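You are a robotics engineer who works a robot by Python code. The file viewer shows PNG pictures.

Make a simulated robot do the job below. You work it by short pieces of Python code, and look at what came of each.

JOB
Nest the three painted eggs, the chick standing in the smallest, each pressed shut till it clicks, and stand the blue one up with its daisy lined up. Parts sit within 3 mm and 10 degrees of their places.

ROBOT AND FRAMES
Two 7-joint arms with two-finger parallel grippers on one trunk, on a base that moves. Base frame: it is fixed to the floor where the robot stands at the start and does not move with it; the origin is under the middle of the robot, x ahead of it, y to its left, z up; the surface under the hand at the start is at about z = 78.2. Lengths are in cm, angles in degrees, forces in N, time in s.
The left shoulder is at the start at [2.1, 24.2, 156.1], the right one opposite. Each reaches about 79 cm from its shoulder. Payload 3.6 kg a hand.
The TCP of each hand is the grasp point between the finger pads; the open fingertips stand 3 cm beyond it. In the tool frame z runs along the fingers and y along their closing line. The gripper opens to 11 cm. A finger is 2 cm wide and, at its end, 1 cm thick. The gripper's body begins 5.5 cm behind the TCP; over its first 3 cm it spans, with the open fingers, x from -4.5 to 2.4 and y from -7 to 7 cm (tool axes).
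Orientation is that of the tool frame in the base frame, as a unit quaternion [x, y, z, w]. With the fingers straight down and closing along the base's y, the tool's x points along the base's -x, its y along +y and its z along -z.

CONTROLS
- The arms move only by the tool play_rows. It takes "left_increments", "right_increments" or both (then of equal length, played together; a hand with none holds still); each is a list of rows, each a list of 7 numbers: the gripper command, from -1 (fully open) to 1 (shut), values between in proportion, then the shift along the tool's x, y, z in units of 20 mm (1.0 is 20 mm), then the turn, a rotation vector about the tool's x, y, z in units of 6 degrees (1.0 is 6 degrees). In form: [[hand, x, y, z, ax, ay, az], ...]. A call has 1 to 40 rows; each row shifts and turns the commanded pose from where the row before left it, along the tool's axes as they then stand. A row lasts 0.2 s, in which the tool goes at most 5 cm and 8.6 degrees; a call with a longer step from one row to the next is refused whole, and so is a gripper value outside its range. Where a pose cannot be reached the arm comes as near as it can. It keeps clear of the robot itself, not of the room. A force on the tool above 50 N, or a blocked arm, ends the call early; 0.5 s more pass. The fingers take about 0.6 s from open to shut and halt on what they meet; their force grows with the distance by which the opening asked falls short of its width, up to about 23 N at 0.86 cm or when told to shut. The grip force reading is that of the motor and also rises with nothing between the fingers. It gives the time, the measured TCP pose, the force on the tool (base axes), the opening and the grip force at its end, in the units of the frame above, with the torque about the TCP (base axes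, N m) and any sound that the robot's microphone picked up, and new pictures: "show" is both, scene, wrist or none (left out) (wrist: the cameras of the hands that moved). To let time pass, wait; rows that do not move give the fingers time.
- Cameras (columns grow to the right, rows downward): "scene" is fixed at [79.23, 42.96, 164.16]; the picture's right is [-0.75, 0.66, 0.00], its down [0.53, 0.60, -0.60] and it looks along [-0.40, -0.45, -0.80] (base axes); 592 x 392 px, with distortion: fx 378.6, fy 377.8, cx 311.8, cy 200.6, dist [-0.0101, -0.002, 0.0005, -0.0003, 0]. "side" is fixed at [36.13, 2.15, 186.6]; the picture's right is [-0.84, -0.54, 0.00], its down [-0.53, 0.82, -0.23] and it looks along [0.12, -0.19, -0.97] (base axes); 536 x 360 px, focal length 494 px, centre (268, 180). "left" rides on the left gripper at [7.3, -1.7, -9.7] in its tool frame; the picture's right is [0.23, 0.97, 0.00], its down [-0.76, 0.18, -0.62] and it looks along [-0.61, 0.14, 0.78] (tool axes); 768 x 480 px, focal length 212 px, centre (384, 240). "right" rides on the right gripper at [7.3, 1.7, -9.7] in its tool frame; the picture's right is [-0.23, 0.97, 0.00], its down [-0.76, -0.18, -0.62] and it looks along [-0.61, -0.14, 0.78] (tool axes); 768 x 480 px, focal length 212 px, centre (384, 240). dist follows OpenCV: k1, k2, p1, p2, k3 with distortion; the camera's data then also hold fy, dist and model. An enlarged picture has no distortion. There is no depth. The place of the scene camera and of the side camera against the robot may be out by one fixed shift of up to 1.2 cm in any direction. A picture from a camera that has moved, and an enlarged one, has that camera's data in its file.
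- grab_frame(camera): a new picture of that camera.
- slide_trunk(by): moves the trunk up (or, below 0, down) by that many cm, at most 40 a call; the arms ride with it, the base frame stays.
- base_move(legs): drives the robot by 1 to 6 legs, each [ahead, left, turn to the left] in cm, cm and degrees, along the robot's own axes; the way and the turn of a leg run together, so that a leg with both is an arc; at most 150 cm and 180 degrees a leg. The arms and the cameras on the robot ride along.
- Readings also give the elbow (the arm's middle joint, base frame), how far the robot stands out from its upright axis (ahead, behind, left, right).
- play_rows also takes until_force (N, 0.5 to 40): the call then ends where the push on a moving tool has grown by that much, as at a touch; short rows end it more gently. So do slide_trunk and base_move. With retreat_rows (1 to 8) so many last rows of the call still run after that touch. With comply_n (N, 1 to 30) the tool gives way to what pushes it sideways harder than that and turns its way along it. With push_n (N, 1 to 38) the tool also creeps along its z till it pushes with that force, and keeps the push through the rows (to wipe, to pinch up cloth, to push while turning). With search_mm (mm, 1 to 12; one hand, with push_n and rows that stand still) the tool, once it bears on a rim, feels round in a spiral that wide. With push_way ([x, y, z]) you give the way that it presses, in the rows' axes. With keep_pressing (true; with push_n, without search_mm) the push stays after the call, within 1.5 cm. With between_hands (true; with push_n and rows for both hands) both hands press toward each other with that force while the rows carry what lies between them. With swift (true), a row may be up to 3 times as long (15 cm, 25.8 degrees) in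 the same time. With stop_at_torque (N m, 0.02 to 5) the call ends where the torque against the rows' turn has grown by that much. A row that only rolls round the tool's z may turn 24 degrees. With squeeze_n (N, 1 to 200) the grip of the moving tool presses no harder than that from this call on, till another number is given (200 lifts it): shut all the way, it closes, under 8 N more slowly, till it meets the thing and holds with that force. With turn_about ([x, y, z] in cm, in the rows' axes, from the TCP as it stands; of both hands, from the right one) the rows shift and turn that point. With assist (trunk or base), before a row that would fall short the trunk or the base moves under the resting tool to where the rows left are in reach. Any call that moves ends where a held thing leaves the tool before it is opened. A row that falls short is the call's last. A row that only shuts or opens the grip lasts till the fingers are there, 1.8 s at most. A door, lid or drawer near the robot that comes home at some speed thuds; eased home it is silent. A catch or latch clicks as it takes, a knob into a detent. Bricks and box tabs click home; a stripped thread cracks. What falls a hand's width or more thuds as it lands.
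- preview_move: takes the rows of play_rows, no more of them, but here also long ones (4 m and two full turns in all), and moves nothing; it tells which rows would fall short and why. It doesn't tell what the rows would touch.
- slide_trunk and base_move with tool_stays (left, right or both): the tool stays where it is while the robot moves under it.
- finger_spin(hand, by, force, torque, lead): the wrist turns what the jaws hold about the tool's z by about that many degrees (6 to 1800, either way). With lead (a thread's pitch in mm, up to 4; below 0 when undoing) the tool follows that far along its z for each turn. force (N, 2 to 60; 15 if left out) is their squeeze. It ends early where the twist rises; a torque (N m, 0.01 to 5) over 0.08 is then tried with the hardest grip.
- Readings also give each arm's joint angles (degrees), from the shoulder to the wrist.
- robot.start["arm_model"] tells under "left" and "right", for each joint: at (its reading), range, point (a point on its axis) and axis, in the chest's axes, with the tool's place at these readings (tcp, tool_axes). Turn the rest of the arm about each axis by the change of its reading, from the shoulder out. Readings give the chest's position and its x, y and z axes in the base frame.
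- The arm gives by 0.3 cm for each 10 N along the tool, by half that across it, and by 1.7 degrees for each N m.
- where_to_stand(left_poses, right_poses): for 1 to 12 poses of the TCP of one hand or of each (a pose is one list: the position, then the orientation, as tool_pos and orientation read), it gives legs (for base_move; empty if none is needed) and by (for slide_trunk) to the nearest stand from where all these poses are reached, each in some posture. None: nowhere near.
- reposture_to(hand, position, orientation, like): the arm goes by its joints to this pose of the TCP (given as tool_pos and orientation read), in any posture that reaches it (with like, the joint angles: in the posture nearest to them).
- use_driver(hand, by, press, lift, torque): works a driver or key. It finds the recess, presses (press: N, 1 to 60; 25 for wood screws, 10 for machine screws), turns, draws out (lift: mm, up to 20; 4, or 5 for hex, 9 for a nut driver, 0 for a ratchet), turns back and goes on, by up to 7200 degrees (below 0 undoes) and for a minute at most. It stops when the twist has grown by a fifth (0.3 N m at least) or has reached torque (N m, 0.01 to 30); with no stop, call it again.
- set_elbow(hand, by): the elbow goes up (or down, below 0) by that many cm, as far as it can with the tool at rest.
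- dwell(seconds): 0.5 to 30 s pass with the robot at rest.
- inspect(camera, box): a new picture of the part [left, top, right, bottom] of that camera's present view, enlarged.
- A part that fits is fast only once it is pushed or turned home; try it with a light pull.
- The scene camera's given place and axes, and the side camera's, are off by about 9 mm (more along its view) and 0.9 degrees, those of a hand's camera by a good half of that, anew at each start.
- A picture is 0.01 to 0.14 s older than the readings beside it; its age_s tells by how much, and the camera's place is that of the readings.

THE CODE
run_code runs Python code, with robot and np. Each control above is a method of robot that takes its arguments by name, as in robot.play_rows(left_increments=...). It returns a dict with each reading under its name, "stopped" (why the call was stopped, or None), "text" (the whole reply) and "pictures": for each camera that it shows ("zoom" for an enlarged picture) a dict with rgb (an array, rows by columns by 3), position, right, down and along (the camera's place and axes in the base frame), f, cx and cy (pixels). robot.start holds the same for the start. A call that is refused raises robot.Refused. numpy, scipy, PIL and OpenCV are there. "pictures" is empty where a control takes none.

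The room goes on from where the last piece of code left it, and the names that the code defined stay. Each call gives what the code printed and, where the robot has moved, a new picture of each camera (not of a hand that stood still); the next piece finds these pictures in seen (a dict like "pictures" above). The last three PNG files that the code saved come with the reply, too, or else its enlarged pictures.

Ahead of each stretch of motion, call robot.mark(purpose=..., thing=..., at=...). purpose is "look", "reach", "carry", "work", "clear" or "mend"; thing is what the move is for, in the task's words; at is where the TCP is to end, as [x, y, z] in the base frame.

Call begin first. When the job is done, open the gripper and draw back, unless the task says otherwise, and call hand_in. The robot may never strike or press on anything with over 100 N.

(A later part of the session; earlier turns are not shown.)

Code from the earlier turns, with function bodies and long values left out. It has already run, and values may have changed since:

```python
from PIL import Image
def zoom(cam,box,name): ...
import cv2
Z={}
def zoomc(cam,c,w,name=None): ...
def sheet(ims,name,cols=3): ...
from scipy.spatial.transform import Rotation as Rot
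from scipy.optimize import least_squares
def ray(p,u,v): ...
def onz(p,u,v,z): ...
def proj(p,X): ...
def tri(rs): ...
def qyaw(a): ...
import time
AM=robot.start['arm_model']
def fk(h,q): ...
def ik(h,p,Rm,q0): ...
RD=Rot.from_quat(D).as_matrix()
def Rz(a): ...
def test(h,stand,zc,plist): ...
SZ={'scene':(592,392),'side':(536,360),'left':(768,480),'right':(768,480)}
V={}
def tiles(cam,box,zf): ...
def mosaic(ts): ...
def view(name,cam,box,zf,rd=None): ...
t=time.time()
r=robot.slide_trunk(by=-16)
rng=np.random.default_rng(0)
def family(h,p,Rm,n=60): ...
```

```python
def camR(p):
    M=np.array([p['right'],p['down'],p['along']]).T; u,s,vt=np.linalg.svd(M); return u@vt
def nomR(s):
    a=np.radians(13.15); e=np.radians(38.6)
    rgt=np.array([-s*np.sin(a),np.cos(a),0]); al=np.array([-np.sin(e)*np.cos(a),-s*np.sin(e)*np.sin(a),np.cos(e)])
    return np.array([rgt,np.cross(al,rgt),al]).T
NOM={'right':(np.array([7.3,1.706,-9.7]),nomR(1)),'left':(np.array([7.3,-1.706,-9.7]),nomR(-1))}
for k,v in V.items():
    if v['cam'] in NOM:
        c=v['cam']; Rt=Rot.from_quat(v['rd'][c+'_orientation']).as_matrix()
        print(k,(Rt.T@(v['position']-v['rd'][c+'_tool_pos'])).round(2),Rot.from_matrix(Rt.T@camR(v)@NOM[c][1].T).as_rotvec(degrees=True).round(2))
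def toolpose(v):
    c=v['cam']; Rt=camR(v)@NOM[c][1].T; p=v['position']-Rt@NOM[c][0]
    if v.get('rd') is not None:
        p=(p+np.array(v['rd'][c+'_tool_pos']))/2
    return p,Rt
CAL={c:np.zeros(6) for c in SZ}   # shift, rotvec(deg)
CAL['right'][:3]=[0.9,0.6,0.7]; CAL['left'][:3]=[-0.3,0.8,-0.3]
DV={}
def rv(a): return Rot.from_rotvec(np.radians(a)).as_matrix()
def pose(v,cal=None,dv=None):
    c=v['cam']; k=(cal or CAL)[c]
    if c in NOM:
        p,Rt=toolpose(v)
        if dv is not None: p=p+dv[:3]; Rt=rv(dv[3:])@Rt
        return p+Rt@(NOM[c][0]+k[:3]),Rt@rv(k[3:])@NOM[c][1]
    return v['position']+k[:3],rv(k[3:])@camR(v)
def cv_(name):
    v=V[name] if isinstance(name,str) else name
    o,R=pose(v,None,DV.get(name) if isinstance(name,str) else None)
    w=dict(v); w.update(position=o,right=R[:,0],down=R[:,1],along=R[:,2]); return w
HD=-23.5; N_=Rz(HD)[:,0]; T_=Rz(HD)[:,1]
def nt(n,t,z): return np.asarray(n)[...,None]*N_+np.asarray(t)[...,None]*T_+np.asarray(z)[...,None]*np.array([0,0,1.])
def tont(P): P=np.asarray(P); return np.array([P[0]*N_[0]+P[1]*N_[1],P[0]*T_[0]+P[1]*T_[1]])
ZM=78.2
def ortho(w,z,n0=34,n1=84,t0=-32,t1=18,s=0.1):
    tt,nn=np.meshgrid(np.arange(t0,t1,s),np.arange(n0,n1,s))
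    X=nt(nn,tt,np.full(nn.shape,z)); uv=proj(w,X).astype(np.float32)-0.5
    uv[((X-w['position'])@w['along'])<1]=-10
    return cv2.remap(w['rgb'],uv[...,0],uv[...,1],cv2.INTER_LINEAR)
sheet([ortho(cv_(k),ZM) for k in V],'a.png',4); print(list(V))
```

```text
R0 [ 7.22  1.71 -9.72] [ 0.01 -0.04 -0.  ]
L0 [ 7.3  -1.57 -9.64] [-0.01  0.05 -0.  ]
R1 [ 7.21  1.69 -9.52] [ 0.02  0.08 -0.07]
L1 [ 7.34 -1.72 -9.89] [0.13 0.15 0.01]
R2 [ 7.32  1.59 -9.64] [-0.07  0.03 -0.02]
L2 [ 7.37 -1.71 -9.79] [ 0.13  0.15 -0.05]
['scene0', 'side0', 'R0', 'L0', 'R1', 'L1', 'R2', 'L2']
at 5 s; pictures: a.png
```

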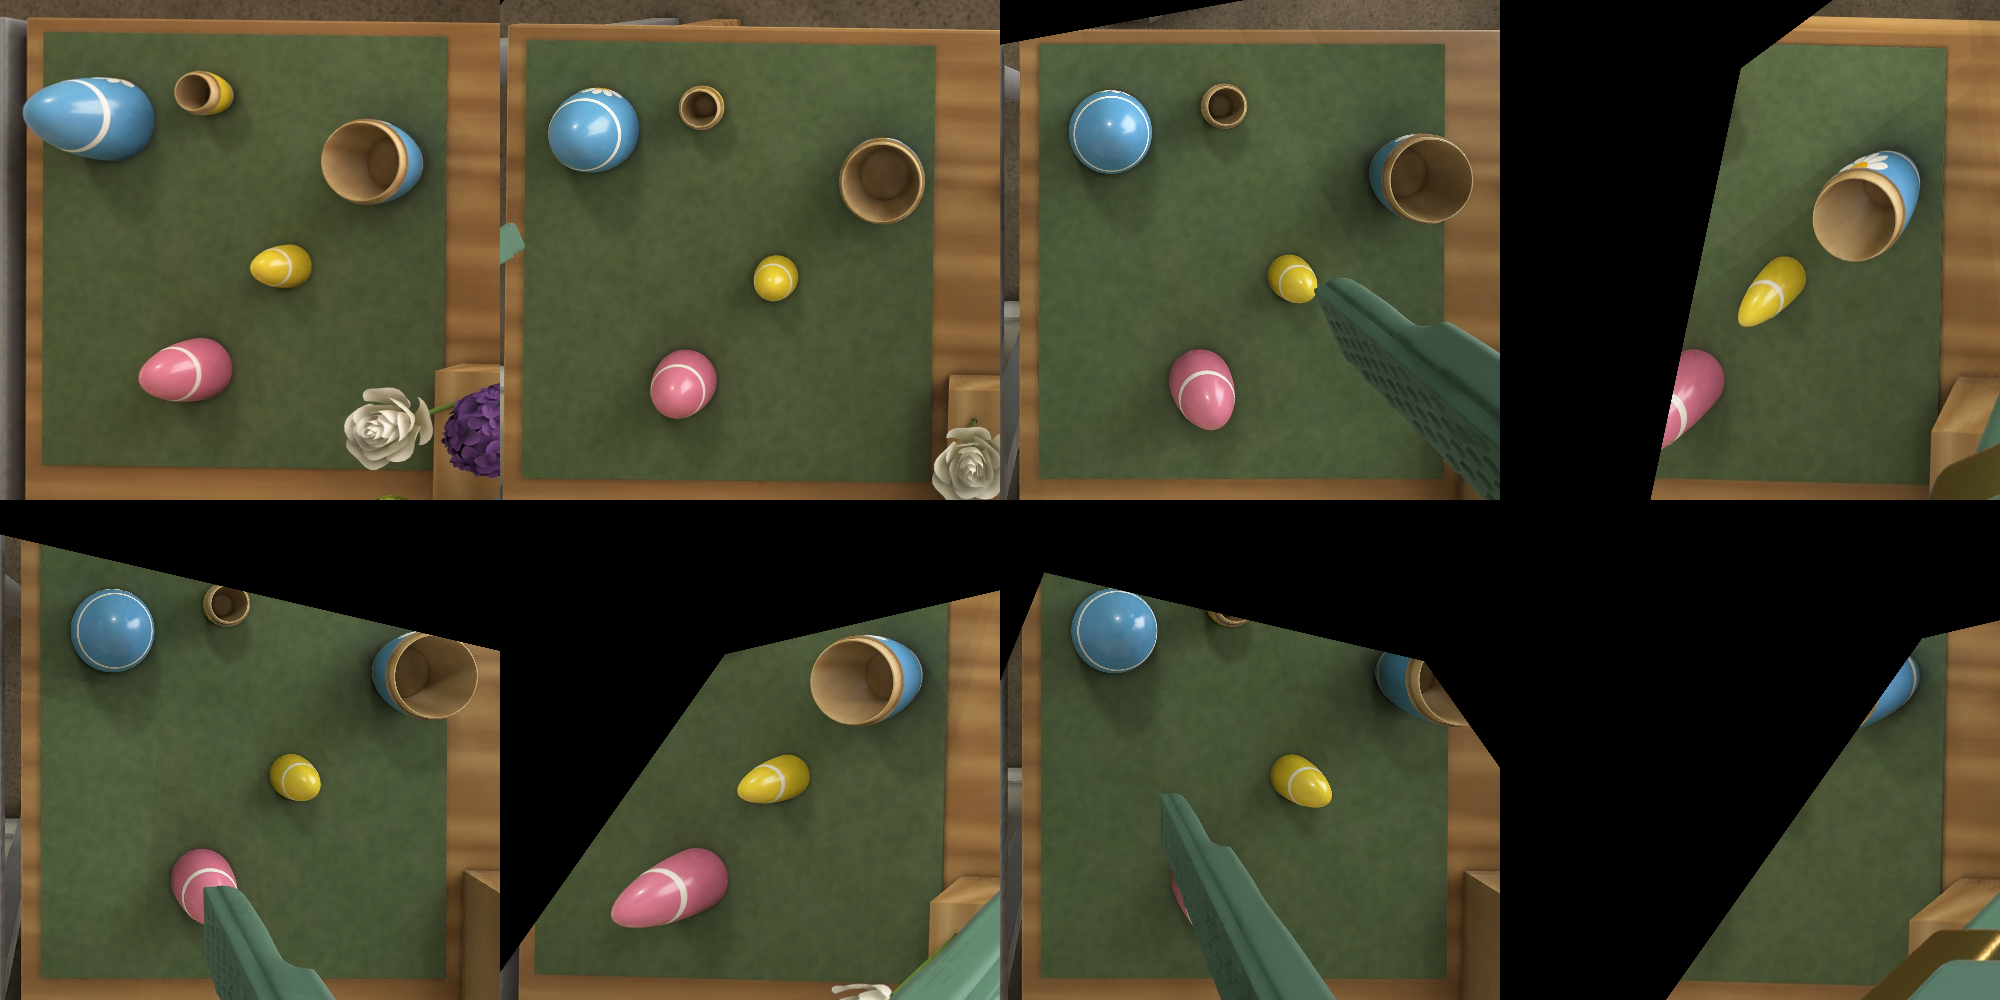

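```python
def feltmask(im):
    b=cv2.GaussianBlur(im,(0,0),1).astype(np.float32)+1
    m=(b[...,0]/b[...,1]>0.70)&(b[...,0]/b[...,1]<1.0)&(b[...,2]/b[...,1]<0.80)&(b[...,2]/b[...,1]>0.5)&(b[...,1]<130)&(b[...,1]>30)
    return cv2.erode(m.astype(np.uint8),np.ones((9,9),np.uint8))
def band(im):
    g=np.log(im.astype(np.float32).sum(2)+3); m=feltmask(im).astype(np.float32)
    lo=cv2.GaussianBlur(g*m,(0,0),5)/np.maximum(cv2.GaussianBlur(m,(0,0),5),1e-3)
    return (cv2.GaussianBlur(g,(0,0),1.3)-lo)*m,m
OBS={}
def match(name,ref='side0',srch=25,hw=20,thr=0.55):
    wr=cv_(ref); w=cv_(name)
    if w['cam'] in NOM:
        sg=0.05*w['f']/max(w['position'][2]-ZM,10)*0.7
        w=dict(w); w['rgb']=cv2.GaussianBlur(w['rgb'],(0,0),sg)
    A,ma=band(ortho(wr,ZM)); B,mb=band(ortho(w,ZM)); out=[]
    Bp=np.pad(B,srch)
    for i in range(60,470,20):
        for j in range(50,440,20):
            if ma[i-hw:i+hw+1,j-hw:j+hw+1].mean()<0.9 or mb[i-hw:i+hw+1,j-hw:j+hw+1].mean()<0.9: continue
            c=cv2.matchTemplate(Bp[i-hw:i+hw+1+2*srch,j-hw:j+hw+1+2*srch],A[i-hw:i+hw+1,j-hw:j+hw+1],cv2.TM_CCOEFF_NORMED)
            a,b=np.unravel_index(c.argmax(),c.shape)
            if c[a,b]<thr or min(a,b)<1 or max(a,b)>=2*srch: continue
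            da=0.5*(c[a-1,b]-c[a+1,b])/(c[a-1,b]-2*c[a,b]+c[a+1,b]); db=0.5*(c[a,b-1]-c[a,b+1])/(c[a,b-1]-2*c[a,b]+c[a,b+1])
            out.append(np.r_[proj(wr,nt(34+.1*i,-32+.1*j,ZM)),proj(w,nt(34+.1*(i+a+da-srch),-32+.1*(j+b+db-srch),ZM)),c[a,b]])
    out=np.array(out)
    if len(out)>=6:
        Hh,inl=cv2.findHomography(out[:,2:4],out[:,:2],cv2.RANSAC,2.0); out=out[inl.ravel()>0]
    OBS[name]=out; print(name,len(out),out[:,4].mean().round(2) if len(out) else None)
for k in V:
    if k!='side0': match(k)
def nrm(z,u,v): return ((u-z['cx'])/z['f'],(v-z['cy'])/z['f'])
FT=[('right',1,-1,11,nrm(Z['right','f1'],470.5,52.5)),('right',-1,-1,11,nrm(Z['right','f1'],571.5,209.5)),('right',1,1,11,nrm(Z['right','f2'],216.5,86.5)),('right',-1,1,11,nrm(Z['right','f2'],220.5,297.5)),
    ('left',1,-1,11,nrm(Z['left','f1'],501.5,91.5)),('left',-1,-1,11,nrm(Z['left','f1'],510.5,310.5)),('left',1,1,11,nrm(Z['left','f2'],306.5,67.5)),('left',-1,1,11,nrm(Z['left','f2'],209.5,240.5))]
FG=np.zeros(3)
def backz(v,o,R,uv,z):
    d=np.c_[(uv[:,0]-v['cx'])/v['f'],(uv[:,1]-v['cy'])/v['f'],np.ones(len(uv))]@R.T
    return o+d*((z-o[2])/d[:,2])[:,None]
def BA(show=True):
    global ZM,FG
    hv=[k for k in OBS if V[k]['cam'] in NOM and len(OBS[k])>=4]; cams=list(SZ)
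    def un(x):
        return {c:x[6*i:6*i+6] for i,c in enumerate(cams)},x[24],x[25:28],{k:x[28+6*i:34+6*i] for i,k in enumerate(hv)}
    def f(x,rep=False):
        cal,z,fg,dv=un(x); res=[]
        o0,R0=pose(V['side0'],cal)
        for k,ob in OBS.items():
            if len(ob)<4: continue
            o,R=pose(V[k],cal,dv.get(k))
            e=(backz(V[k],o,R,ob[:,2:4],z)-backz(V['side0'],o0,R0,ob[:,:2],z))[:,:2]
            if rep: print(k,len(e),e.std().round(3),dv[k].round(2) if k in dv else '')
            res.append(e.ravel()/0.05)
        for c,sx,sy,w,uv in FT:
            X=np.array([sx*(1+fg[0]),sy*(w/2+fg[1]),3+fg[2]])-NOM[c][0]-cal[c][:3]; X=(rv(cal[c][3:])@NOM[c][1]).T@X
            res.append((X[:2]/X[2]-uv)/0.0012)
            if rep: print(c,sx,sy,w,res[-1].round(1),end='; ')
        for c in cams: res.append(cal[c]/(np.array([.6]*3+[.5]*3) if c in NOM else np.array([1.2]*3+[.9]*3)))
        for k in hv: res.append(dv[k]/np.array([.06]*3+[.06]*3))
        res.append([(z-78.25)/0.4]); res.append(fg/[0.05,0.06,0.1])
        return np.concatenate(res)
    x0=np.r_[np.concatenate([CAL[c] for c in cams]),ZM,FG,np.concatenate([DV.get(k,np.zeros(6)) for k in hv])]
    s=least_squares(f,x0,loss='soft_l1',f_scale=2.0,diff_step=None)
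    cal,ZM,FG,dv=un(s.x); CAL.update(cal); DV.update(dv)
    sg=np.sqrt(np.diag(np.linalg.inv(s.jac.T@s.jac)))
    if show:
        f(s.x,True); print()
    for i,c in enumerate(cams): print(c,cal[c].round(2),sg[6*i:6*i+6].round(2))
    print('z',round(ZM,2),sg[24].round(2),'fg',FG.round(2),sg[25:28].round(2))
BA(False)
for k in V:
    if k!='side0': match(k,srch=8)
BA()
```

```text
scene0 186 0.95
R0 170 0.93
L0 113 0.91
R1 180 0.92
L1 111 0.93
R2 155 0.93
L2 57 0.94
scene [ 1.44 -0.08 -0.27 -0.41 -0.23 -0.17] [0.12 0.07 0.16 0.04 0.04 0.05]
side [ 0.22 -0.05 -0.85  0.39 -0.54 -0.06] [0.14 0.12 0.15 0.06 0.07 0.04]
left [-0.61  0.46  0.5   0.23 -0.21 -0.38] [0.06 0.02 0.14 0.04 0.05 0.05]
right [ 0.55  0.61  0.98 -0.01 -0.21  0.81] [0.07 0.03 0.14 0.05 0.05 0.06]
z 78.12 0.15 fg [-0.04  0.04 -0.05] [0.01 0.05 0.1 ]
scene0 208 0.96
R0 213 0.93
L0 122 0.92
R1 205 0.93
L1 128 0.95
R2 186 0.93
L2 62 0.95
scene0 208 0.012 
R0 213 0.016 [ 0.02 -0.    0.02  0.04  0.03  0.  ]
L0 122 0.012 [-0.02  0.   -0.02 -0.01  0.05  0.03]
R1 205 0.015 [-0.01  0.03 -0.    0.02 -0.01 -0.07]
L1 128 0.011 [ 0.01  0.   -0.02 -0.01 -0.03  0.03]
R2 186 0.014 [ 0.02 -0.03  0.01 -0.04 -0.02 -0.  ]
L2 62 0.011 [-0.02 -0.    0.01 -0.02 -0.   -0.02]
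right 1 -1 11 [0.6 0.9]; right -1 -1 11 [-0.4  0.9]; right 1 1 11 [0.1 0.1]; right -1 1 11 [-0.4 -6. ]; left 1 -1 11 [ 0.4 -1.2]; left -1 -1 11 [-0.   0.5]; left 1 1 11 [-0.2 -0.1]; left -1 1 11 [-0.2  1.2]; 
scene [ 1.4  -0.09 -0.25 -0.41 -0.26 -0.15] [0.12 0.07 0.15 0.03 0.04 0.05]
side [ 0.1  -0.05 -0.91  0.38 -0.61 -0.06] [0.13 0.1  0.14 0.05 0.06 0.04]
left [-0.6   0.45  0.5   0.22 -0.22 -0.39] [0.06 0.02 0.14 0.04 0.05 0.05]
right [ 0.55  0.62  0.99  0.04 -0.23  0.82] [0.07 0.03 0.14 0.05 0.05 0.05]
z 78.09 0.15 fg [-0.03  0.04 -0.05] [0.01 0.05 0.1 ]
at 5 s; pictures: none, as the robot has not moved
```

```python
from scipy.ndimage import map_coordinates, gaussian_filter1d
from scipy.interpolate import CubicSpline
FT.pop(3); BA(False)
def samp(im,P):
    return np.stack([map_coordinates(im[...,c],[P[...,1]-.5,P[...,0]-.5],order=1,output=np.float32,mode='nearest') for c in range(3)],-1)
def edges(w,pts,nr,rng,fn=None,thr=3):
    H,W=w['rgb'].shape[:2]; s=np.arange(-rng-2,rng+2.01,0.25)
    ok=(pts[:,0]>rng+3)&(pts[:,0]<W-rng-3)&(pts[:,1]>rng+3)&(pts[:,1]<H-rng-3)
    pts,nr=pts[ok],nr[ok]
    if len(pts)==0: return pts
    C=samp(w['rgb'],pts[:,None]+nr[:,None]*s[None,:,None])
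    if fn is None: g=np.linalg.norm(gaussian_filter1d(C,3,axis=1,order=1),axis=2)*4
    else: g=gaussian_filter1d(fn(C),3,axis=1,order=1)*4
    g[:,:8]=0; g[:,-8:]=0
    i=g.argmax(1); ok=(g.max(1)>thr)&(i>8)&(i<len(s)-9)
    return (pts+nr*s[i][:,None])[ok]
TH=np.linspace(0,2*np.pi,120,endpoint=False)
def circ(c,r,Rm=None,th=TH):
    P=np.c_[r*np.cos(th),r*np.sin(th),0*th]
    return np.asarray(c)+(P if Rm is None else P@Rm.T)
def normals(p):
    t=np.roll(p,-1,0)-np.roll(p,1,0); n=np.c_[t[:,1],-t[:,0]]; n/=np.linalg.norm(n,axis=1)[:,None]
    return n*np.sign(((p-p.mean(0))*n).sum())
def hull(w,X,n=120):
    h=cv2.convexHull(proj(w,X).astype(np.float32))[:,0].astype(float); h=np.r_[h,h[:1]]
    L=np.r_[0,np.cumsum(np.linalg.norm(np.diff(h,axis=0),axis=1))]; s=np.linspace(0,L[-1],n,endpoint=False)
    return np.c_[np.interp(s,L,h[:,0]),np.interp(s,L,h[:,1])]
def rays(w,uv):
    d=w['along']+np.outer((uv[:,0]-w['cx'])/w['f'],w['right'])+np.outer((uv[:,1]-w['cy'])/w['f'],w['down'])
    return d/np.linalg.norm(d,axis=1)[:,None]
def silres(w,uv,c,zs,rs,Rm=np.eye(3)):
    d=rays(w,uv)@Rm; o=(w['position']-c)@Rm
    P=o[None,None,:2]+d[:,None,:2]*((zs[None,:]-o[2])/d[:,2:3])[...,None]
    L=np.linalg.norm(P,axis=2); e=L-rs[None]; i=e.argmin(1); k=np.arange(len(uv))
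    u=P[k,i]/L[k,i][:,None]; sl=(u*d[:,:2]).sum(1)/d[:,2]
    return e[k,i]/np.sqrt(1+sl**2)
def topprof(R,H,a,b):
    ph=np.linspace(0,np.pi/2,70); s=np.sin(ph); return H*s,R*np.cos(ph)*(1+a*s+b*s*s)
def surf(c,zs,rs,Rm=np.eye(3)): return np.concatenate([circ(np.asarray(c)+Rm@[0,0,z],r,Rm) for z,r in zip(zs[::2],rs[::2])]+[circ(np.asarray(c)+Rm@[0,0,zs[-1]],rs[-1],Rm)])
def crop(w,curves,dots=None,size=420,mar=0.25):
    al=np.concatenate(curves); c=(al.min(0)+al.max(0))/2; h=(al.max(0)-al.min(0)).max()*(0.5+mar); s=size/2/h
    M=np.array([[s,0,size/2-0.5-s*(c[0]-0.5)],[0,s,size/2-0.5-s*(c[1]-0.5)]])
    im=cv2.warpAffine(w['rgb'],M,(size,size),flags=cv2.INTER_CUBIC)
    for cu in curves:
        for p in ((cu-c)*s+size/2-0.5)[::2]: cv2.circle(im,(int(round(p[0])),int(round(p[1]))),1,(255,0,0),-1)
    if dots is not None:
        for p in (dots-c)*s+size/2-0.5: cv2.circle(im,(int(round(p[0])),int(round(p[1]))),0,(0,255,255),-1)
    return im
def pre(k,cam):
    v=dict(Z[cam,k]); v['cam']=cam; v['rd']=robot.start if cam in NOM else None
    w=cv_({'scene':'scene0','side':'side0','right':'R0','left':'L0'}[cam]); w.update({a:v[a] for a in('rgb','f','cx','cy')}); return w
G={'bt':np.r_[nt(47.2,-20.8,0)[:2],4.0,6.3,0,0],'pt':np.r_[nt(72,-11.9,0)[:2],3.05,4.9,0,0],'yt':np.r_[nt(61.6,-3,0)[:2],2.1,3.5,0,0]}
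FN={'bt':lambda C:-C[...,2],'pt':lambda C:-C[...,0],'yt':lambda C:-C[...,0]}
ims=[]
for k in G:
    ws=[pre(k,c) for c in('scene','side','right')]+[cv_(n) for n in {'bt':['R1','R2'],'pt':['L0','L1'],'yt':['L0','L1','R1','R2']}[k]]
    for rg in (0.6,0.25,0.1):
        E=[]
        for w in ws:
            c=np.r_[G[k][:2],ZM]; h=hull(w,surf(c,*topprof(*G[k][2:])))
            E.append(edges(w,h,normals(h),max(3,rg*w['f']/((c-w['position'])@w['along'])),FN[k]))
        s=least_squares(lambda x:np.concatenate([silres(w,e,np.r_[x[:2],ZM],*topprof(*x[2:])) for w,e in zip(ws,E)]),G[k],loss='soft_l1',f_scale=0.02); G[k]=s.x
    print(k,G[k].round(3),tont(G[k]).round(2),np.median(abs(s.fun)).round(3))
    ims+=[crop(w,[hull(w,surf(np.r_[G[k][:2],ZM],*topprof(*G[k][2:])))],e,300) for w,e in zip(ws,E)]
sheet(ims,'a.png',6)
```

```text
scene [ 1.42 -0.09 -0.24 -0.41 -0.26 -0.17] [0.12 0.07 0.15 0.03 0.04 0.05]
side [ 0.11 -0.04 -0.9   0.37 -0.61 -0.07] [0.13 0.1  0.14 0.05 0.06 0.04]
left [-0.6   0.45  0.49  0.22 -0.22 -0.38] [0.06 0.02 0.14 0.04 0.05 0.05]
right [ 0.54  0.62  0.97  0.03 -0.23  0.84] [0.07 0.03 0.14 0.05 0.05 0.05]
z 78.11 0.16 fg [-0.04  0.05 -0.05] [0.01 0.05 0.1 ]
bt [ 35.321 -38.085   4.106   7.02   -0.012  -0.079] [ 47.58 -20.84] 0.007
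pt [ 61.686 -40.161   3.103   5.404  -0.003  -0.088] [ 72.58 -12.23] 0.008
yt [ 55.856 -27.75    2.155   3.802  -0.002  -0.092] [62.29 -3.18] 0.002
at 5 s; pictures: a.png
```

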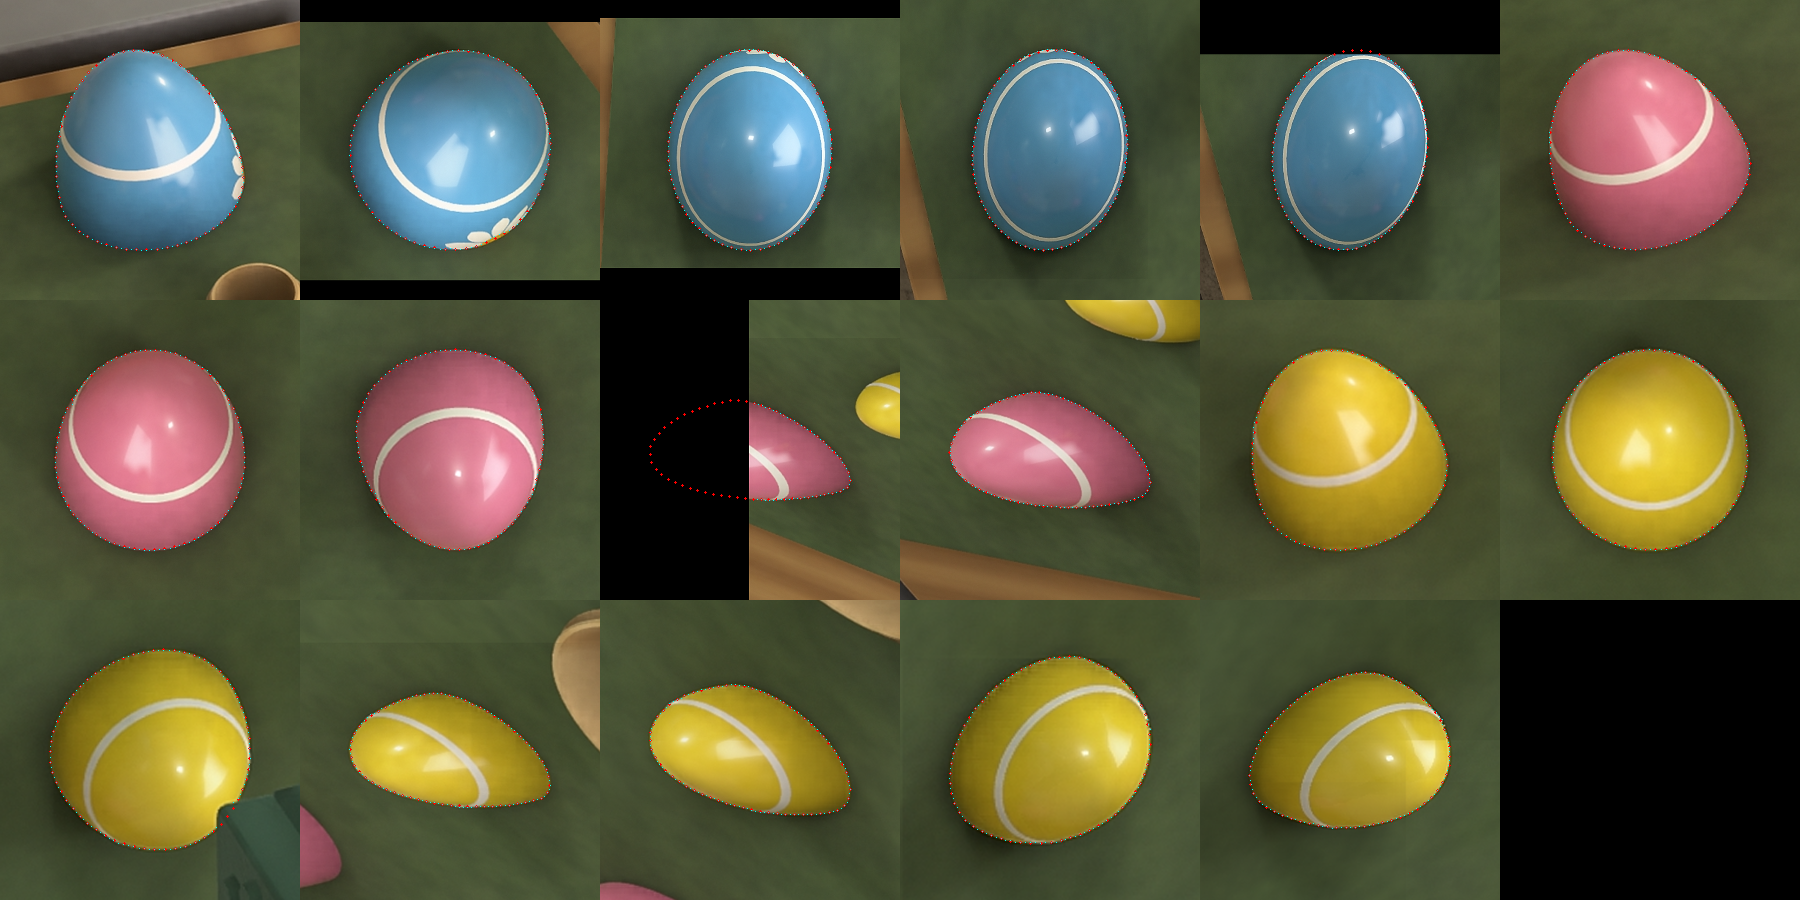

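```python
ini={'yb':([(295,173),(275,175),(392,244)],1.68),'bb':([(288,163),(272,175),(404,257)],3.63),'pb':([(285,187),(255,175),(413,269)],2.63)}
def circres(w,uv,c,r,Rm=np.eye(3)):
    if len(uv)==0: return np.zeros(0)
    return silres(w,uv,np.asarray(c),np.array([0.]),np.array([r]),Rm)
def fitcirc(ws,x,fn,rgs=(0.3,0.12,0.06),fixr=False,sel=None):
    x=np.array(x,float)
    for rg in rgs:
        E=[]
        for w in ws:
            X=circ(x[:3],x[3]); h=proj(w,X); n=normals(h); m=sel(w,X,x) if sel else np.ones(len(h),bool)
            E.append(edges(w,h[m],n[m],max(2,rg*w['f']/((x[:3]-w['position'])@w['along'])),fn))
        s=least_squares(lambda y:np.concatenate([circres(w,e,y[:3],x[3] if fixr else y[3]) for w,e in zip(ws,E)]),x[:3] if fixr else x,loss='soft_l1',f_scale=0.015); x[:len(s.x)]=s.x
    return x,E,np.median(abs(s.fun))
ims=[]; WS={}
for k,(uv,r0) in ini.items():
    ws=[pre(k,c) for c in('scene','side','right')]
    X,e=tri([ray(w,*p) for w,p in zip(ws,uv)])
    ws+=[cv_(n) for n in {'yb':['R1'],'bb':['L1'],'pb':['L2']}[k]]; WS[k]=ws
    G[k],E,m=fitcirc(ws,np.r_[X,r0],lambda C:C[...,0])
    print(k,G[k].round(3),tont(G[k]).round(2),'h',round(G[k][2]-ZM,2),round(m,3))
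    R=G[k[0]+'t'][2]
    ims+=[crop(w,[proj(w,circ(G[k][:3],G[k][3])),proj(w,circ(G[k][:3]-[0,0,0.5],R)),proj(w,circ(np.r_[G[k][:2],ZM+0.4],R*0.6))],e,480,0.12) for w,e in zip(ws,E)]
sheet(ims,'a.png',4)
```

```text
yb [ 37.456 -27.244  80.913   1.682] [ 45.21 -10.05] h 2.8 0.004
bb [ 50.808 -13.767  82.711   3.634] [52.08  7.63] h 4.6 0.005
pb [82.404  8.433 81.629  2.629] [72.21 40.59] h 3.52 0.009
at 5 s; pictures: a.png
```

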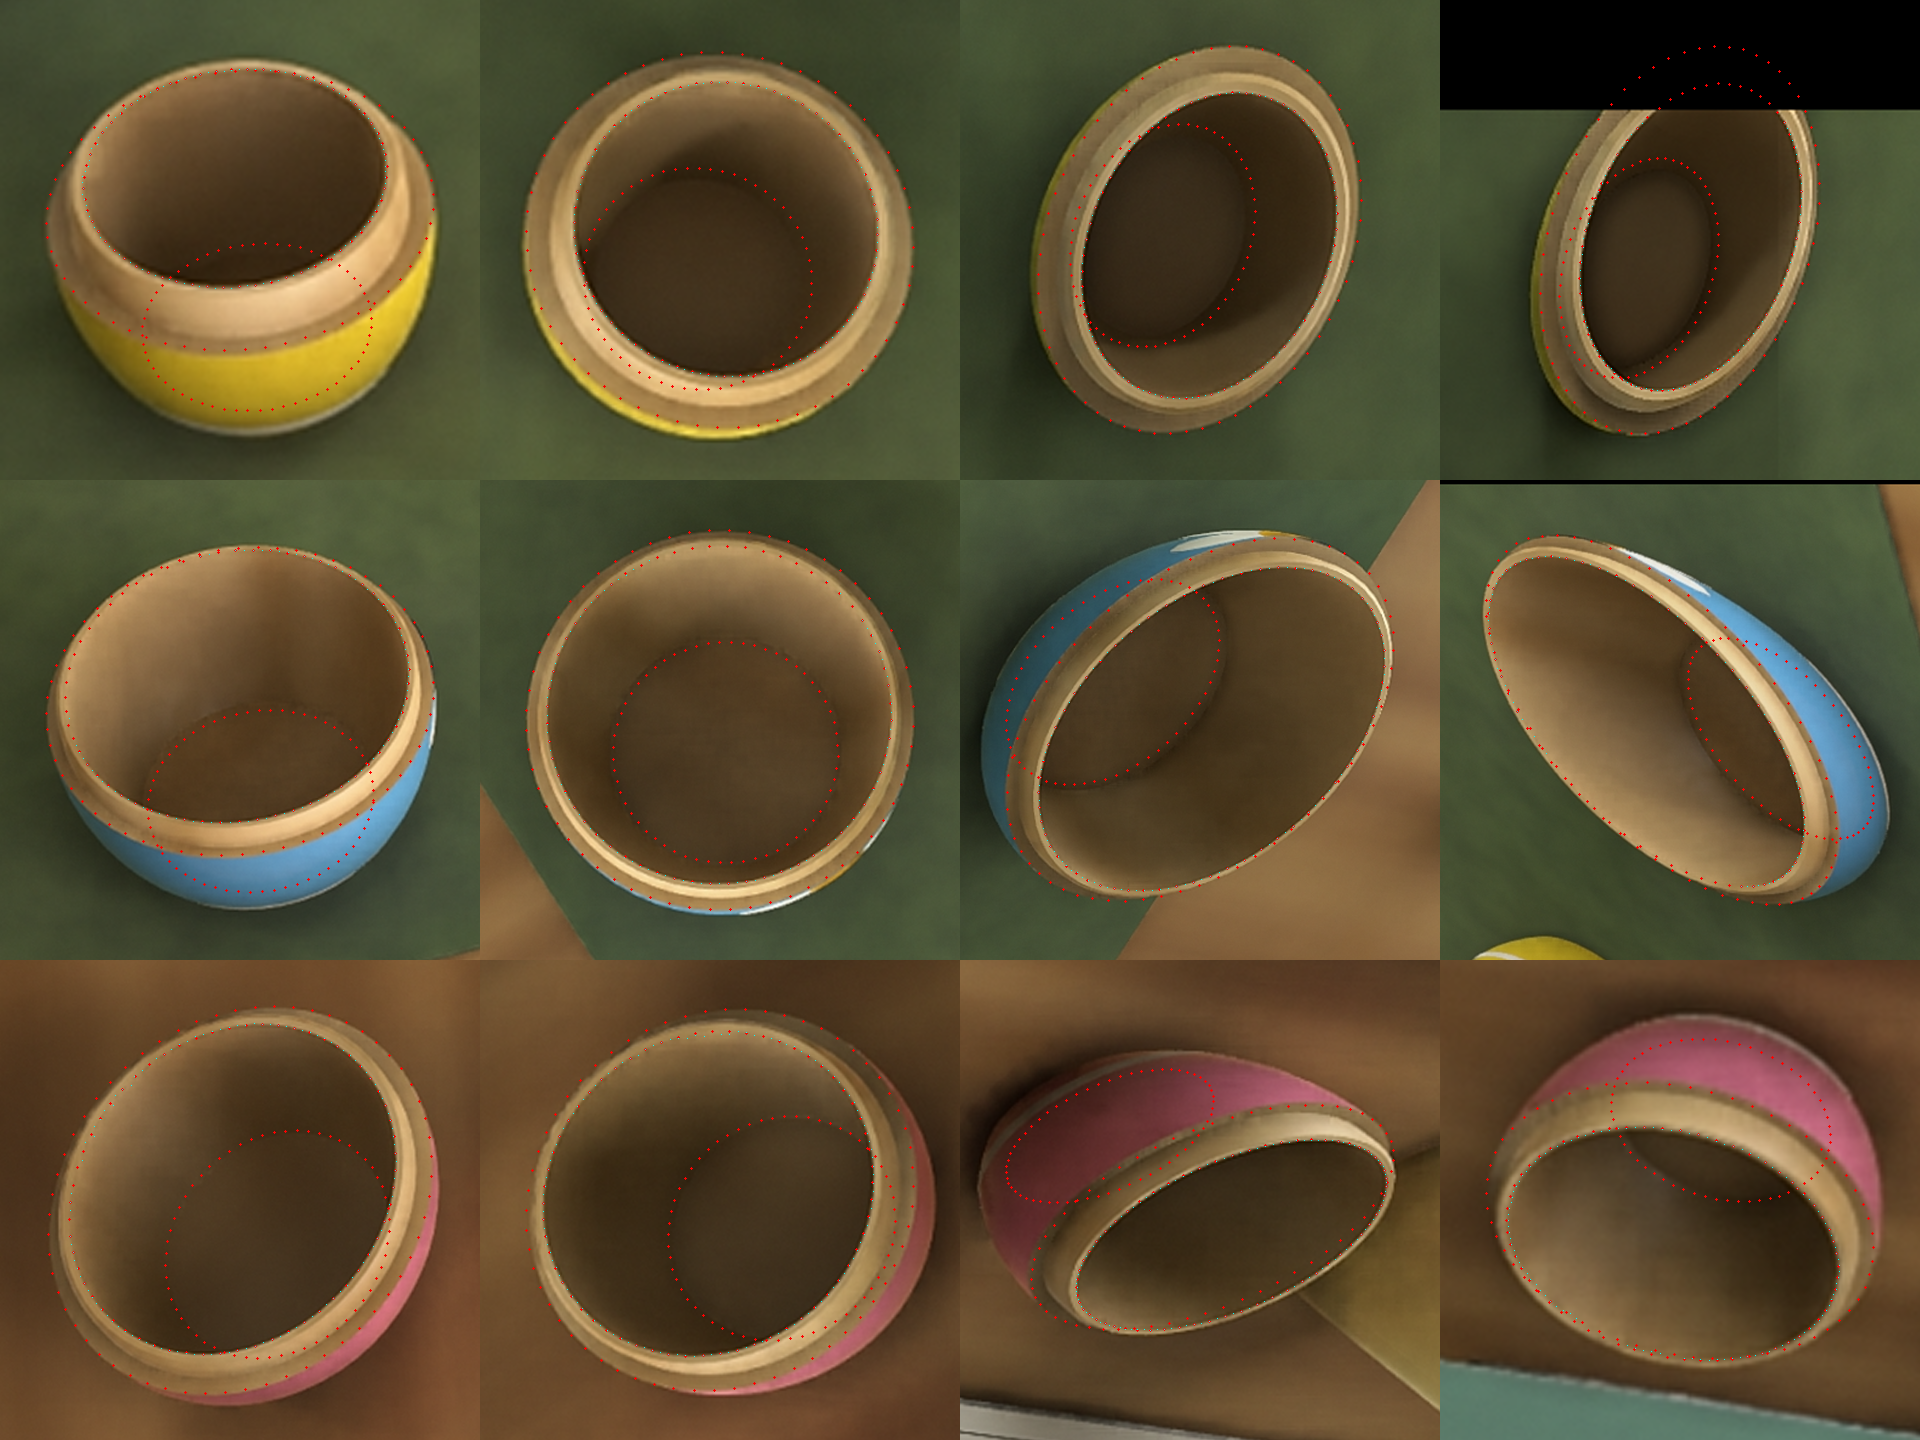

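```python
ws=[pre('ch',c) for c in('scene','side','right','left')]+[cv_('L1'),cv_('L2')]
zz=zoomc('left',(146,86),128); w=cv_('L2'); w.update({a:zz[a] for a in('rgb','f','cx','cy')}); ws[-1]=w
def ell(r,h):
    ph=np.linspace(-np.pi/2,np.pi/2,80); return h*np.sin(ph),r*np.cos(ph)
X,e=tri([ray(ws[0],290,180),ray(ws[1],260,175),ray(ws[2],412,260),ray(ws[3],365,252)]); print(X,e)
x=np.r_[X[0]-0.1,X[1]-0.1,X[2]-1.4,1.18,1.1,X,0.78]
def yel(C): return -(C[...,0]+C[...,1]-2.5*C[...,2])/(C.sum(-1)+30)*300
def chres(w,e,x,Rm=np.eye(3)): return np.minimum(silres(w,e,x[:3],*ell(x[3],x[4]),Rm),silres(w,e,x[5:8],*ell(x[8],x[8])))
for rg in (0.35,0.2,0.08):
    E=[]
    for w in ws:
        es=[]
        for c,pr in ((x[:3],ell(x[3],x[4])),(x[5:8],ell(x[8],x[8]))):
            h=hull(w,surf(c,*pr),60); n=normals(h); m=chres(w,h,x)>-0.02
            es.append(edges(w,h[m],n[m],max(2,rg*w['f']/((c-w['position'])@w['along'])),yel))
        E.append(np.concatenate(es))
    s=least_squares(lambda y:np.concatenate([chres(w,e,y) for w,e in zip(ws,E)]),x,loss='soft_l1',f_scale=0.015); x=s.x
G['ch']=x; print(x.round(3),np.median(abs(s.fun)),tont(x[:2]),tont(x[5:7]))
sheet([crop(w,[hull(w,surf(x[:3],*ell(x[3],x[4]))),hull(w,surf(x[5:8],*ell(x[8],x[8])))],e,400) for w,e in zip(ws,E)],'a.png',3)
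def unwrap(w,c,zs,rs,a0=90,a1=220,Rm=np.eye(3)):
    a=np.radians(np.arange(a0,a1,0.15)); X=np.stack([rs[:,None]*np.cos(a),rs[:,None]*np.sin(a),zs[:,None]+0*a],-1)@Rm.T+c
    uv=proj(w,X).astype(np.float32)-0.5; im=cv2.remap(w['rgb'],uv[...,0],uv[...,1],cv2.INTER_CUBIC)
    for d in range(a0,a1,10):
        cv2.line(im,(int((d-a0)/.15),0),(int((d-a0)/.15),12),(255,0,0),1); cv2.putText(im,str(d),(int((d-a0)/.15)+2,24),0,0.4,(255,0,0),1)
    return im
zs=np.arange(2.6,-0.1,-0.0107); tp=topprof(*G['bt'][2:]); rs=np.interp(zs,*tp)
ims=[unwrap(pre('bt',c),np.r_[G['bt'][:2],ZM],zs,rs) for c in('side','right')]
zs=np.arange(0.3,-2.4,-0.0107); rs=4.1*np.sqrt(1-(np.minimum(zs,0)/5.3)**2)
ims+=[unwrap(pre('bb',c),G['bb'][:3]-[0,0,.5],zs,rs) for c in('left','side')]
sheet(ims,'b.png',1)
```

```text
[56.58088622 -0.86394696 80.54144443] [0.04, 0.1, 0.05, 0.03]
[56.585 -0.811 78.946  1.191  1.385 56.597 -0.815 80.481  0.785] 0.016676411924156156 [52.21471536 21.81950825] [52.22804138 21.82055005]
at 5 s; pictures: a.png, b.png
```

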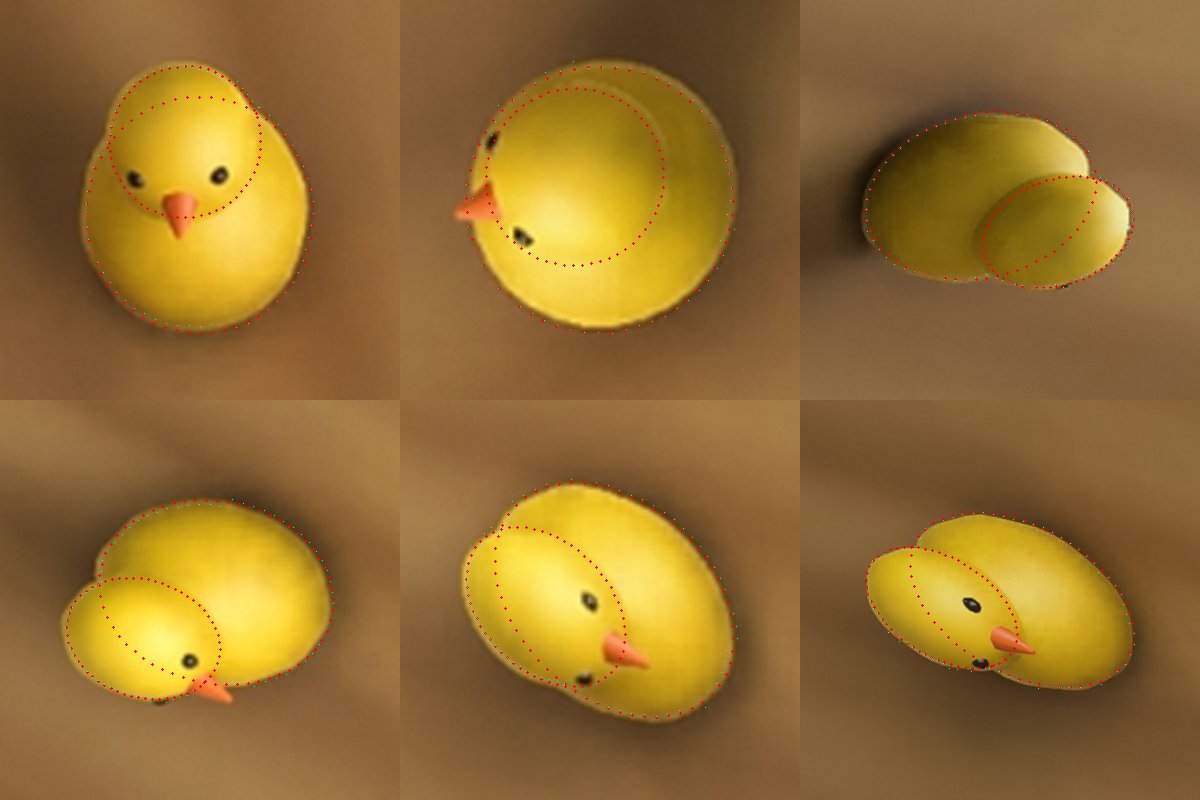

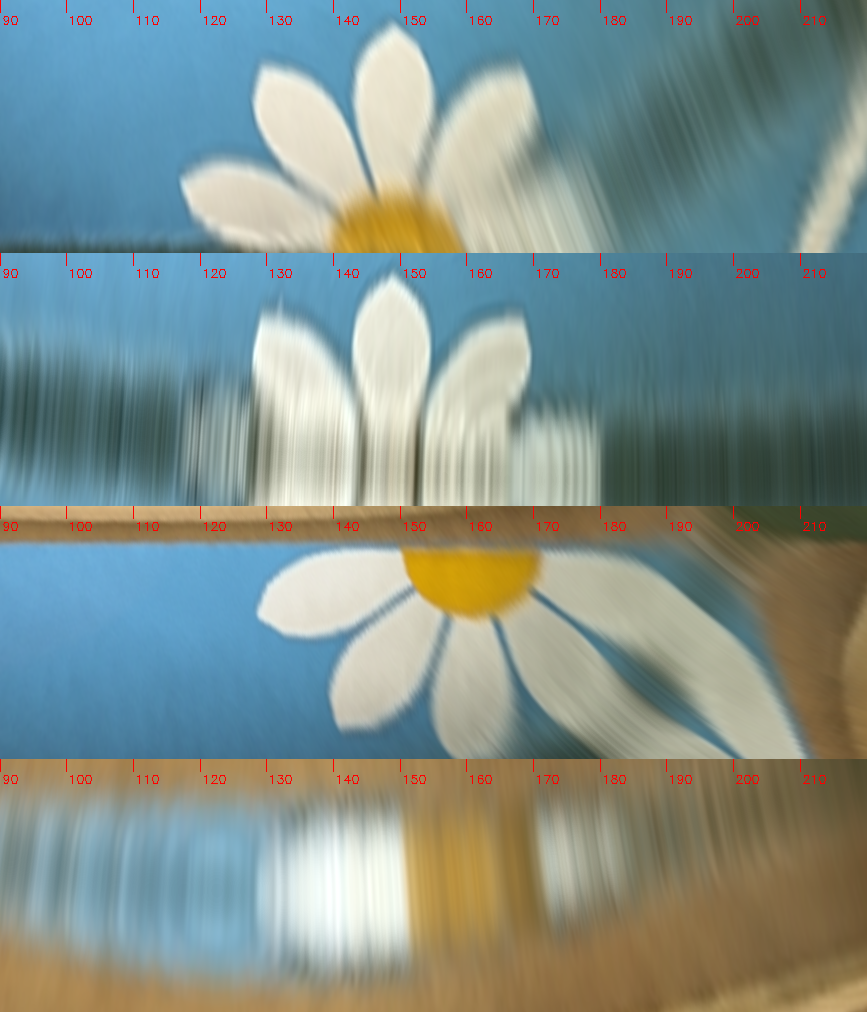

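```python
def inchest(rd,P,Rm):
    C=np.array(rd['chest axes']).T; return C.T@(np.array(P)-rd['chest position']),C.T@Rm
tgt=np.array([56.0,-1.4,112.0])
p,Rm=inchest(r,tgt,Rz(45)@RD)
for q0 in ([50,10,-60,90,100,110,60],[55,20,-75,95,90,105,50],[70,30,-90,95,90,90,50]):
    q,e=ik('right',p,Rm,np.array(q0,float)); print(q.round(0),round(e,2),fk('right',q)[2][3].round(0))
q,e=ik('right',p,Rm,np.array([55,20,-75,95,90,105,50.])); qa=np.array(r['right_joint angles']); C=np.array(r['chest axes']).T
for s in np.linspace(0,1,9):
    a,b,_=fk('right',qa+(q-qa)*s); a=C@a+r['chest position']; print(tont(a).round(1),a[2].round(1),(C@b)[:,2].round(2))
QL=q
Xb,e=tri([ray(ws[0],289,216),ray(ws[1],226,188),ray(ws[3],404,278)]); print(Xb,e,np.degrees(np.arctan2(*(Xb[:2]-G['ch'][:2])[::-1])))
```

```text
[ 46.  -9. -56.  89. 142. 164. 106.] 0.0 [ 25. -17. -20.]
[ 46.  -9. -56.  89. 142. 164. 106.] 0.0 [ 25. -17. -20.]
[ 46.  -9. -56.  89. 142. 164. 106.] 0.0 [ 25. -17. -20.]
[ 55.3 -26.3] 97.3 [ 0.  0. -1.]
[ 62.5 -22. ] 103.1 [ 0.14 -0.05 -0.99]
[ 67.5 -15.7] 108.6 [ 0.25 -0.06 -0.97]
[70.1 -8.1] 113.1 [ 0.33 -0.03 -0.94]
[70.1 -0.1] 116.3 [ 0.35  0.02 -0.93]
[67.8  7.6] 117.7 [ 0.33  0.07 -0.94]
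[63.6 14.1] 117.2 [ 0.25  0.09 -0.96]
[58.1 18.7] 115.2 [ 0.14  0.07 -0.99]
[51.9 21. ] 112.0 [ 0. -0. -1.]
[57.31787137  0.01227721 80.40947994] [0.03, 0.01, 0.04] 48.299054954348904
at 5 s; pictures: none, as the robot has not moved
```

```python
tgt=np.array([56.0,-1.4,112.0])
p,Rm=inchest(r,tgt,Rz(45)@RD)
for q0 in ([55,10,-75,90,90,-110,40],[65,20,-90,95,100,-105,40],[75,30,-100,95,110,-95,40]):
    q,e=ik('right',p,Rm,np.array(q0,float)); print(q.round(0),round(e,2),fk('right',q)[2][3].round(0))
q,e=ik('right',p,Rm,np.array([65,20,-90,95,100,-105,40.]))
for s in np.linspace(0,1,11):
    a,b,_=fk('right',qa+(q-qa)*s); a=C@a+r['chest position']; print(tont(a).round(1),a[2].round(1),(C@b)[:,2].round(2))
QL=q
for nm,P,yaw in [('ch',[56.6,-.8,83],45),('yb',[37.5,-27.2,84],-23),('yb',[37.5,-27.2,94],-23),('yt',[55.8,-27.7,82],-23),('pb',nt(62,7,90),-23),('pt',[61.7,-40.2,82],-23),('bb',[50.8,-13.8,86],-23),('bt',[35.3,-38.1,82],-23)]:
    p,Rm=inchest(r,np.array(P)+[0,0,20],Rz(yaw)@RD); q,e=ik('right',p,Rm,q); print(nm,q.round(0),round(e,2),fk('right',q)[2][3].round(0))
```

```text
[  69.    0.  -82.   89.  108. -120.   58.] 0.0 [ 31. -21. -11.]
[  76.    1.  -90.   89.  110. -109.   55.] 0.0 [ 32. -22.  -7.]
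[ 83.   0. -98.  89. 112. -99.  52.] 0.0 [ 33. -21.  -4.]
[ 55.3 -26.3] 97.3 [ 0.  0. -1.]
[ 64.7 -31.2] 107.8 [ 0.02 -0.51 -0.86]
[ 73.6 -30.9] 123.0 [ 0.18 -0.87 -0.46]
[ 78.9 -23.5] 139.7 [ 0.41 -0.91  0.09]
[78.9 -9.7] 153.6 [ 0.57 -0.59  0.57]
[73.7  7.4] 160.5 [ 0.62 -0.03  0.79]
[65.2 23.2] 158.3 [0.53 0.55 0.65]
[56.7 33.5] 148.4 [0.35 0.91 0.2 ]
[51.  36.1] 134.2 [ 0.17  0.92 -0.37]
[49.5 31. ] 120.8 [ 0.04  0.56 -0.83]
[51.9 21. ] 112.0 [ 0. -0. -1.]
ch [  66.   -2.  -93.   79.   96. -100.   45.] 0.0 [ 30. -20. -13.]
yb [ 61.  59. -92. 127.  88. -92.  98.] 0.0 [ 18. -50.  -9.]
yb [  76.   63.  -89.  136.  109. -104.  105.] 0.0 [ 18. -51.  -4.]
yt [ 67.  32. -88.  84.  98. -92.  81.] 0.0 [ 28. -38. -11.]
pb [  77.   20.  -90.   84.  109. -101.   96.] 0.0 [ 32. -32.  -7.]
pt [ 70.  23. -85.  44. 104. -88.  47.] 0.0 [ 30. -34. -10.]
bb [ 75.  24. -99. 105. 100. -95. 112.] 0.0 [ 31. -34.  -8.]
bt [  68.   72. -101.  116.   88.  -76.   71.] 0.0 [ 13. -53.  -5.]
at 5 s; pictures: none, as the robot has not moved
```

```python
def ik3(h,p,Rm,q0,j3):
    m=AM[h]; lo,hi=np.array(m['range']).T
    def f(q):
        a,b,_=fk(h,q)
        return np.r_[a-p,Rot.from_matrix(b@Rm.T).as_rotvec()*30,(q[2]-j3)*0.3]
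    s=least_squares(f,np.clip(q0,lo+1,hi-1),bounds=(lo,hi),max_nfev=60); return s.x,np.linalg.norm(s.fun)
for dz in (10,17):
  print('chest',140-dz)
  for nm,P,yaw in [('ch',[56.6,-.8,83.2],45),('chU',[56.6,-.8,92],45),('yb',[37.5,-27.2,83.5],-10),('ybU',[37.5,-27.2,92],-10),('yt',[55.8,-27.7,82],-10),('pb',nt(62,7,84),0),('pbU',nt(62,7,93),0),('pt',[61.7,-40.2,82.5],-10),('bb',[50.8,-13.8,86],0),('bbU',[50.8,-13.8,96],0),('bt',[35.3,-38.1,82],-12),('btU',[35.3,-38.1,93],-12)]:
    p,Rm=inchest(r,np.array(P)+[0,0,dz],Rz(yaw)@RD); out=[]
    for j3 in (20,0,-20,-40,-60):
        q,e=ik3('right',p,Rm,np.array([30,5,j3,90,130,135,110.]),j3)
        if e<0.1:
            el=C@fk('right',q)[2][3]+r['chest position']; out.append(f"{q.round(0).astype(int).tolist()} el {tont(el).round(0)} {el[2]-dz:.0f}")
    print(nm,out[0] if out else None,'|',out[-1] if out else None)
```

```text
chest 130
ch [24, -19, -40, 62, 144, 112, 119] el [31.  2.] 104 | [24, -19, -40, 62, 144, 112, 119] el [31.  2.] 104
chU [26, -20, -40, 77, 129, 139, 103] el [32.  2.] 105 | [39, -8, -60, 77, 162, 130, 128] el [38. -3.] 107
yb [-7, 0, 0, 111, 133, 130, 119] el [ 17. -10.] 99 | [-2, 24, -20, 111, 159, 122, 151] el [ 19. -22.] 101
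ybU [3, 29, -20, 124, 150, 148, 141] el [ 22. -24.] 102 | [3, 29, -20, 124, 150, 148, 141] el [ 22. -24.] 102
yt [28, -21, 20, 67, 120, 106, 124] el [34.  0.] 105 | [28, 3, -20, 67, 156, 111, 147] el [ 34. -11.] 103
pb [28, -21, 0, 62, 125, 111, 130] el [34.  1.] 105 | [30, -10, -20, 62, 144, 113, 141] el [35. -4.] 105
pbU [32, -10, -20, 77, 127, 141, 124] el [36. -4.] 105 | [40, 3, -40, 77, 158, 133, 147] el [ 39. -10.] 107
pt None | None
bb [10, -12, -20, 92, 123, 132, 128] el [25. -2.] 100 | [20, 5, -40, 92, 149, 130, 151] el [ 30. -11.] 101
bbU None | None
bt [1, 0, 20, 101, 136, 125, 105] el [ 20. -11.] 99 | [-3, 22, 0, 101, 163, 117, 133] el [ 19. -22.] 101
btU [0, 32, 0, 117, 155, 147, 124] el [ 21. -26.] 103 | [0, 32, 0, 117, 155, 147, 124] el [ 21. -26.] 103
chest 123
ch [25, -19, -40, 75, 132, 133, 107] el [32.  2.] 97 | [38, -9, -60, 75, 164, 125, 129] el [37. -3.] 99
chU [46, -8, -60, 85, 159, 146, 122] el [41. -3.] 102 | [46, -8, -60, 85, 159, 146, 122] el [41. -3.] 102
yb [-3, 0, 0, 122, 106, 163, 93] el [ 18. -10.] 92 | [2, 28, -20, 122, 153, 142, 143] el [ 21. -24.] 95
ybU None | None
yt [26, -10, 0, 80, 122, 132, 120] el [34. -5.] 96 | [29, 5, -20, 80, 146, 131, 138] el [ 35. -12.] 97
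pb [31, -10, -20, 75, 132, 135, 129] el [36. -4.] 98 | [39, 3, -40, 75, 160, 128, 149] el [ 39. -10.] 99
pbU [45, 5, -40, 84, 148, 154, 136] el [ 41. -11.] 102 | [45, 5, -40, 84, 148, 154, 136] el [ 41. -11.] 102
pt [53, -4, 20, 38, 129, 105, 125] el [44. -9.] 106 | [52, 2, 0, 38, 147, 107, 131] el [ 44. -11.] 105
bb [13, -15, -20, 102, 97, 162, 102] el [27. -1.] 94 | [24, 5, -40, 102, 134, 155, 136] el [ 32. -11.] 95
bbU None | None
bt [3, 1, 20, 112, 117, 151, 85] el [ 22. -11.] 92 | [-2, 28, 0, 112, 159, 135, 129] el [ 19. -25.] 95
btU None | None
at 5 s; pictures: none, as the robot has not moved
```

```python
robot.mark(purpose='reach',thing='the chick',at=[56.6,-0.8,110.0])
try:
    r=robot.reposture_to(hand='right',position=[56.6,-0.8,110.0],orientation=qyaw(48),like=[74,2,-92,87,108,-105,50]); print(r['text'])
except robot.Refused as e: print('refused',e)
```

```text
time_s: 12.1
left_tool_pos: [66.43, 23.1, 98.05]
left_orientation: [0.204, 0.979, 0.001, 0.0]
left_force: [-0.5, -0.4, 0.7]
left_wrist_torque: [-0.02, -0.01, 0.01]
left_gripper_width: 10.99
left_gripper_force: 0.0
left_joint angles: [29.1, 57.6, -53.0, 103.7, 85.2, -94.3, 67.3]
left_elbow: [51.05, 46.56, 124.2]
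right_tool_pos: [56.67, -0.74, 109.97]
right_orientation: [-0.405, 0.914, 0.002, 0.0]
right_force: [-0.1, 0.3, 0.1]
right_wrist_torque: [-0.04, 0.02, -0.01]
right_gripper_width: 11.0
right_gripper_force: 0.0
right_joint angles: [75.9, -1.0, -92.6, 85.4, 107.8, -104.4, 48.5]
right_elbow: [41.27, -25.25, 131.52]
trunk travel left (down, up): [-51.4, 24.9]
robot x, y, heading: [19.8, 6.55, -23.5]
stands out: [44.1, 28.9, 56.9, 29.6]
chest position: [20.43, 6.52, 140.02]
chest axes: [[0.9166, -0.399, -0.0241], [0.3991, 0.9169, -0.0003], [0.0222, -0.0094, 0.9997]]
at 12 s; pictures: scene, right, side
```

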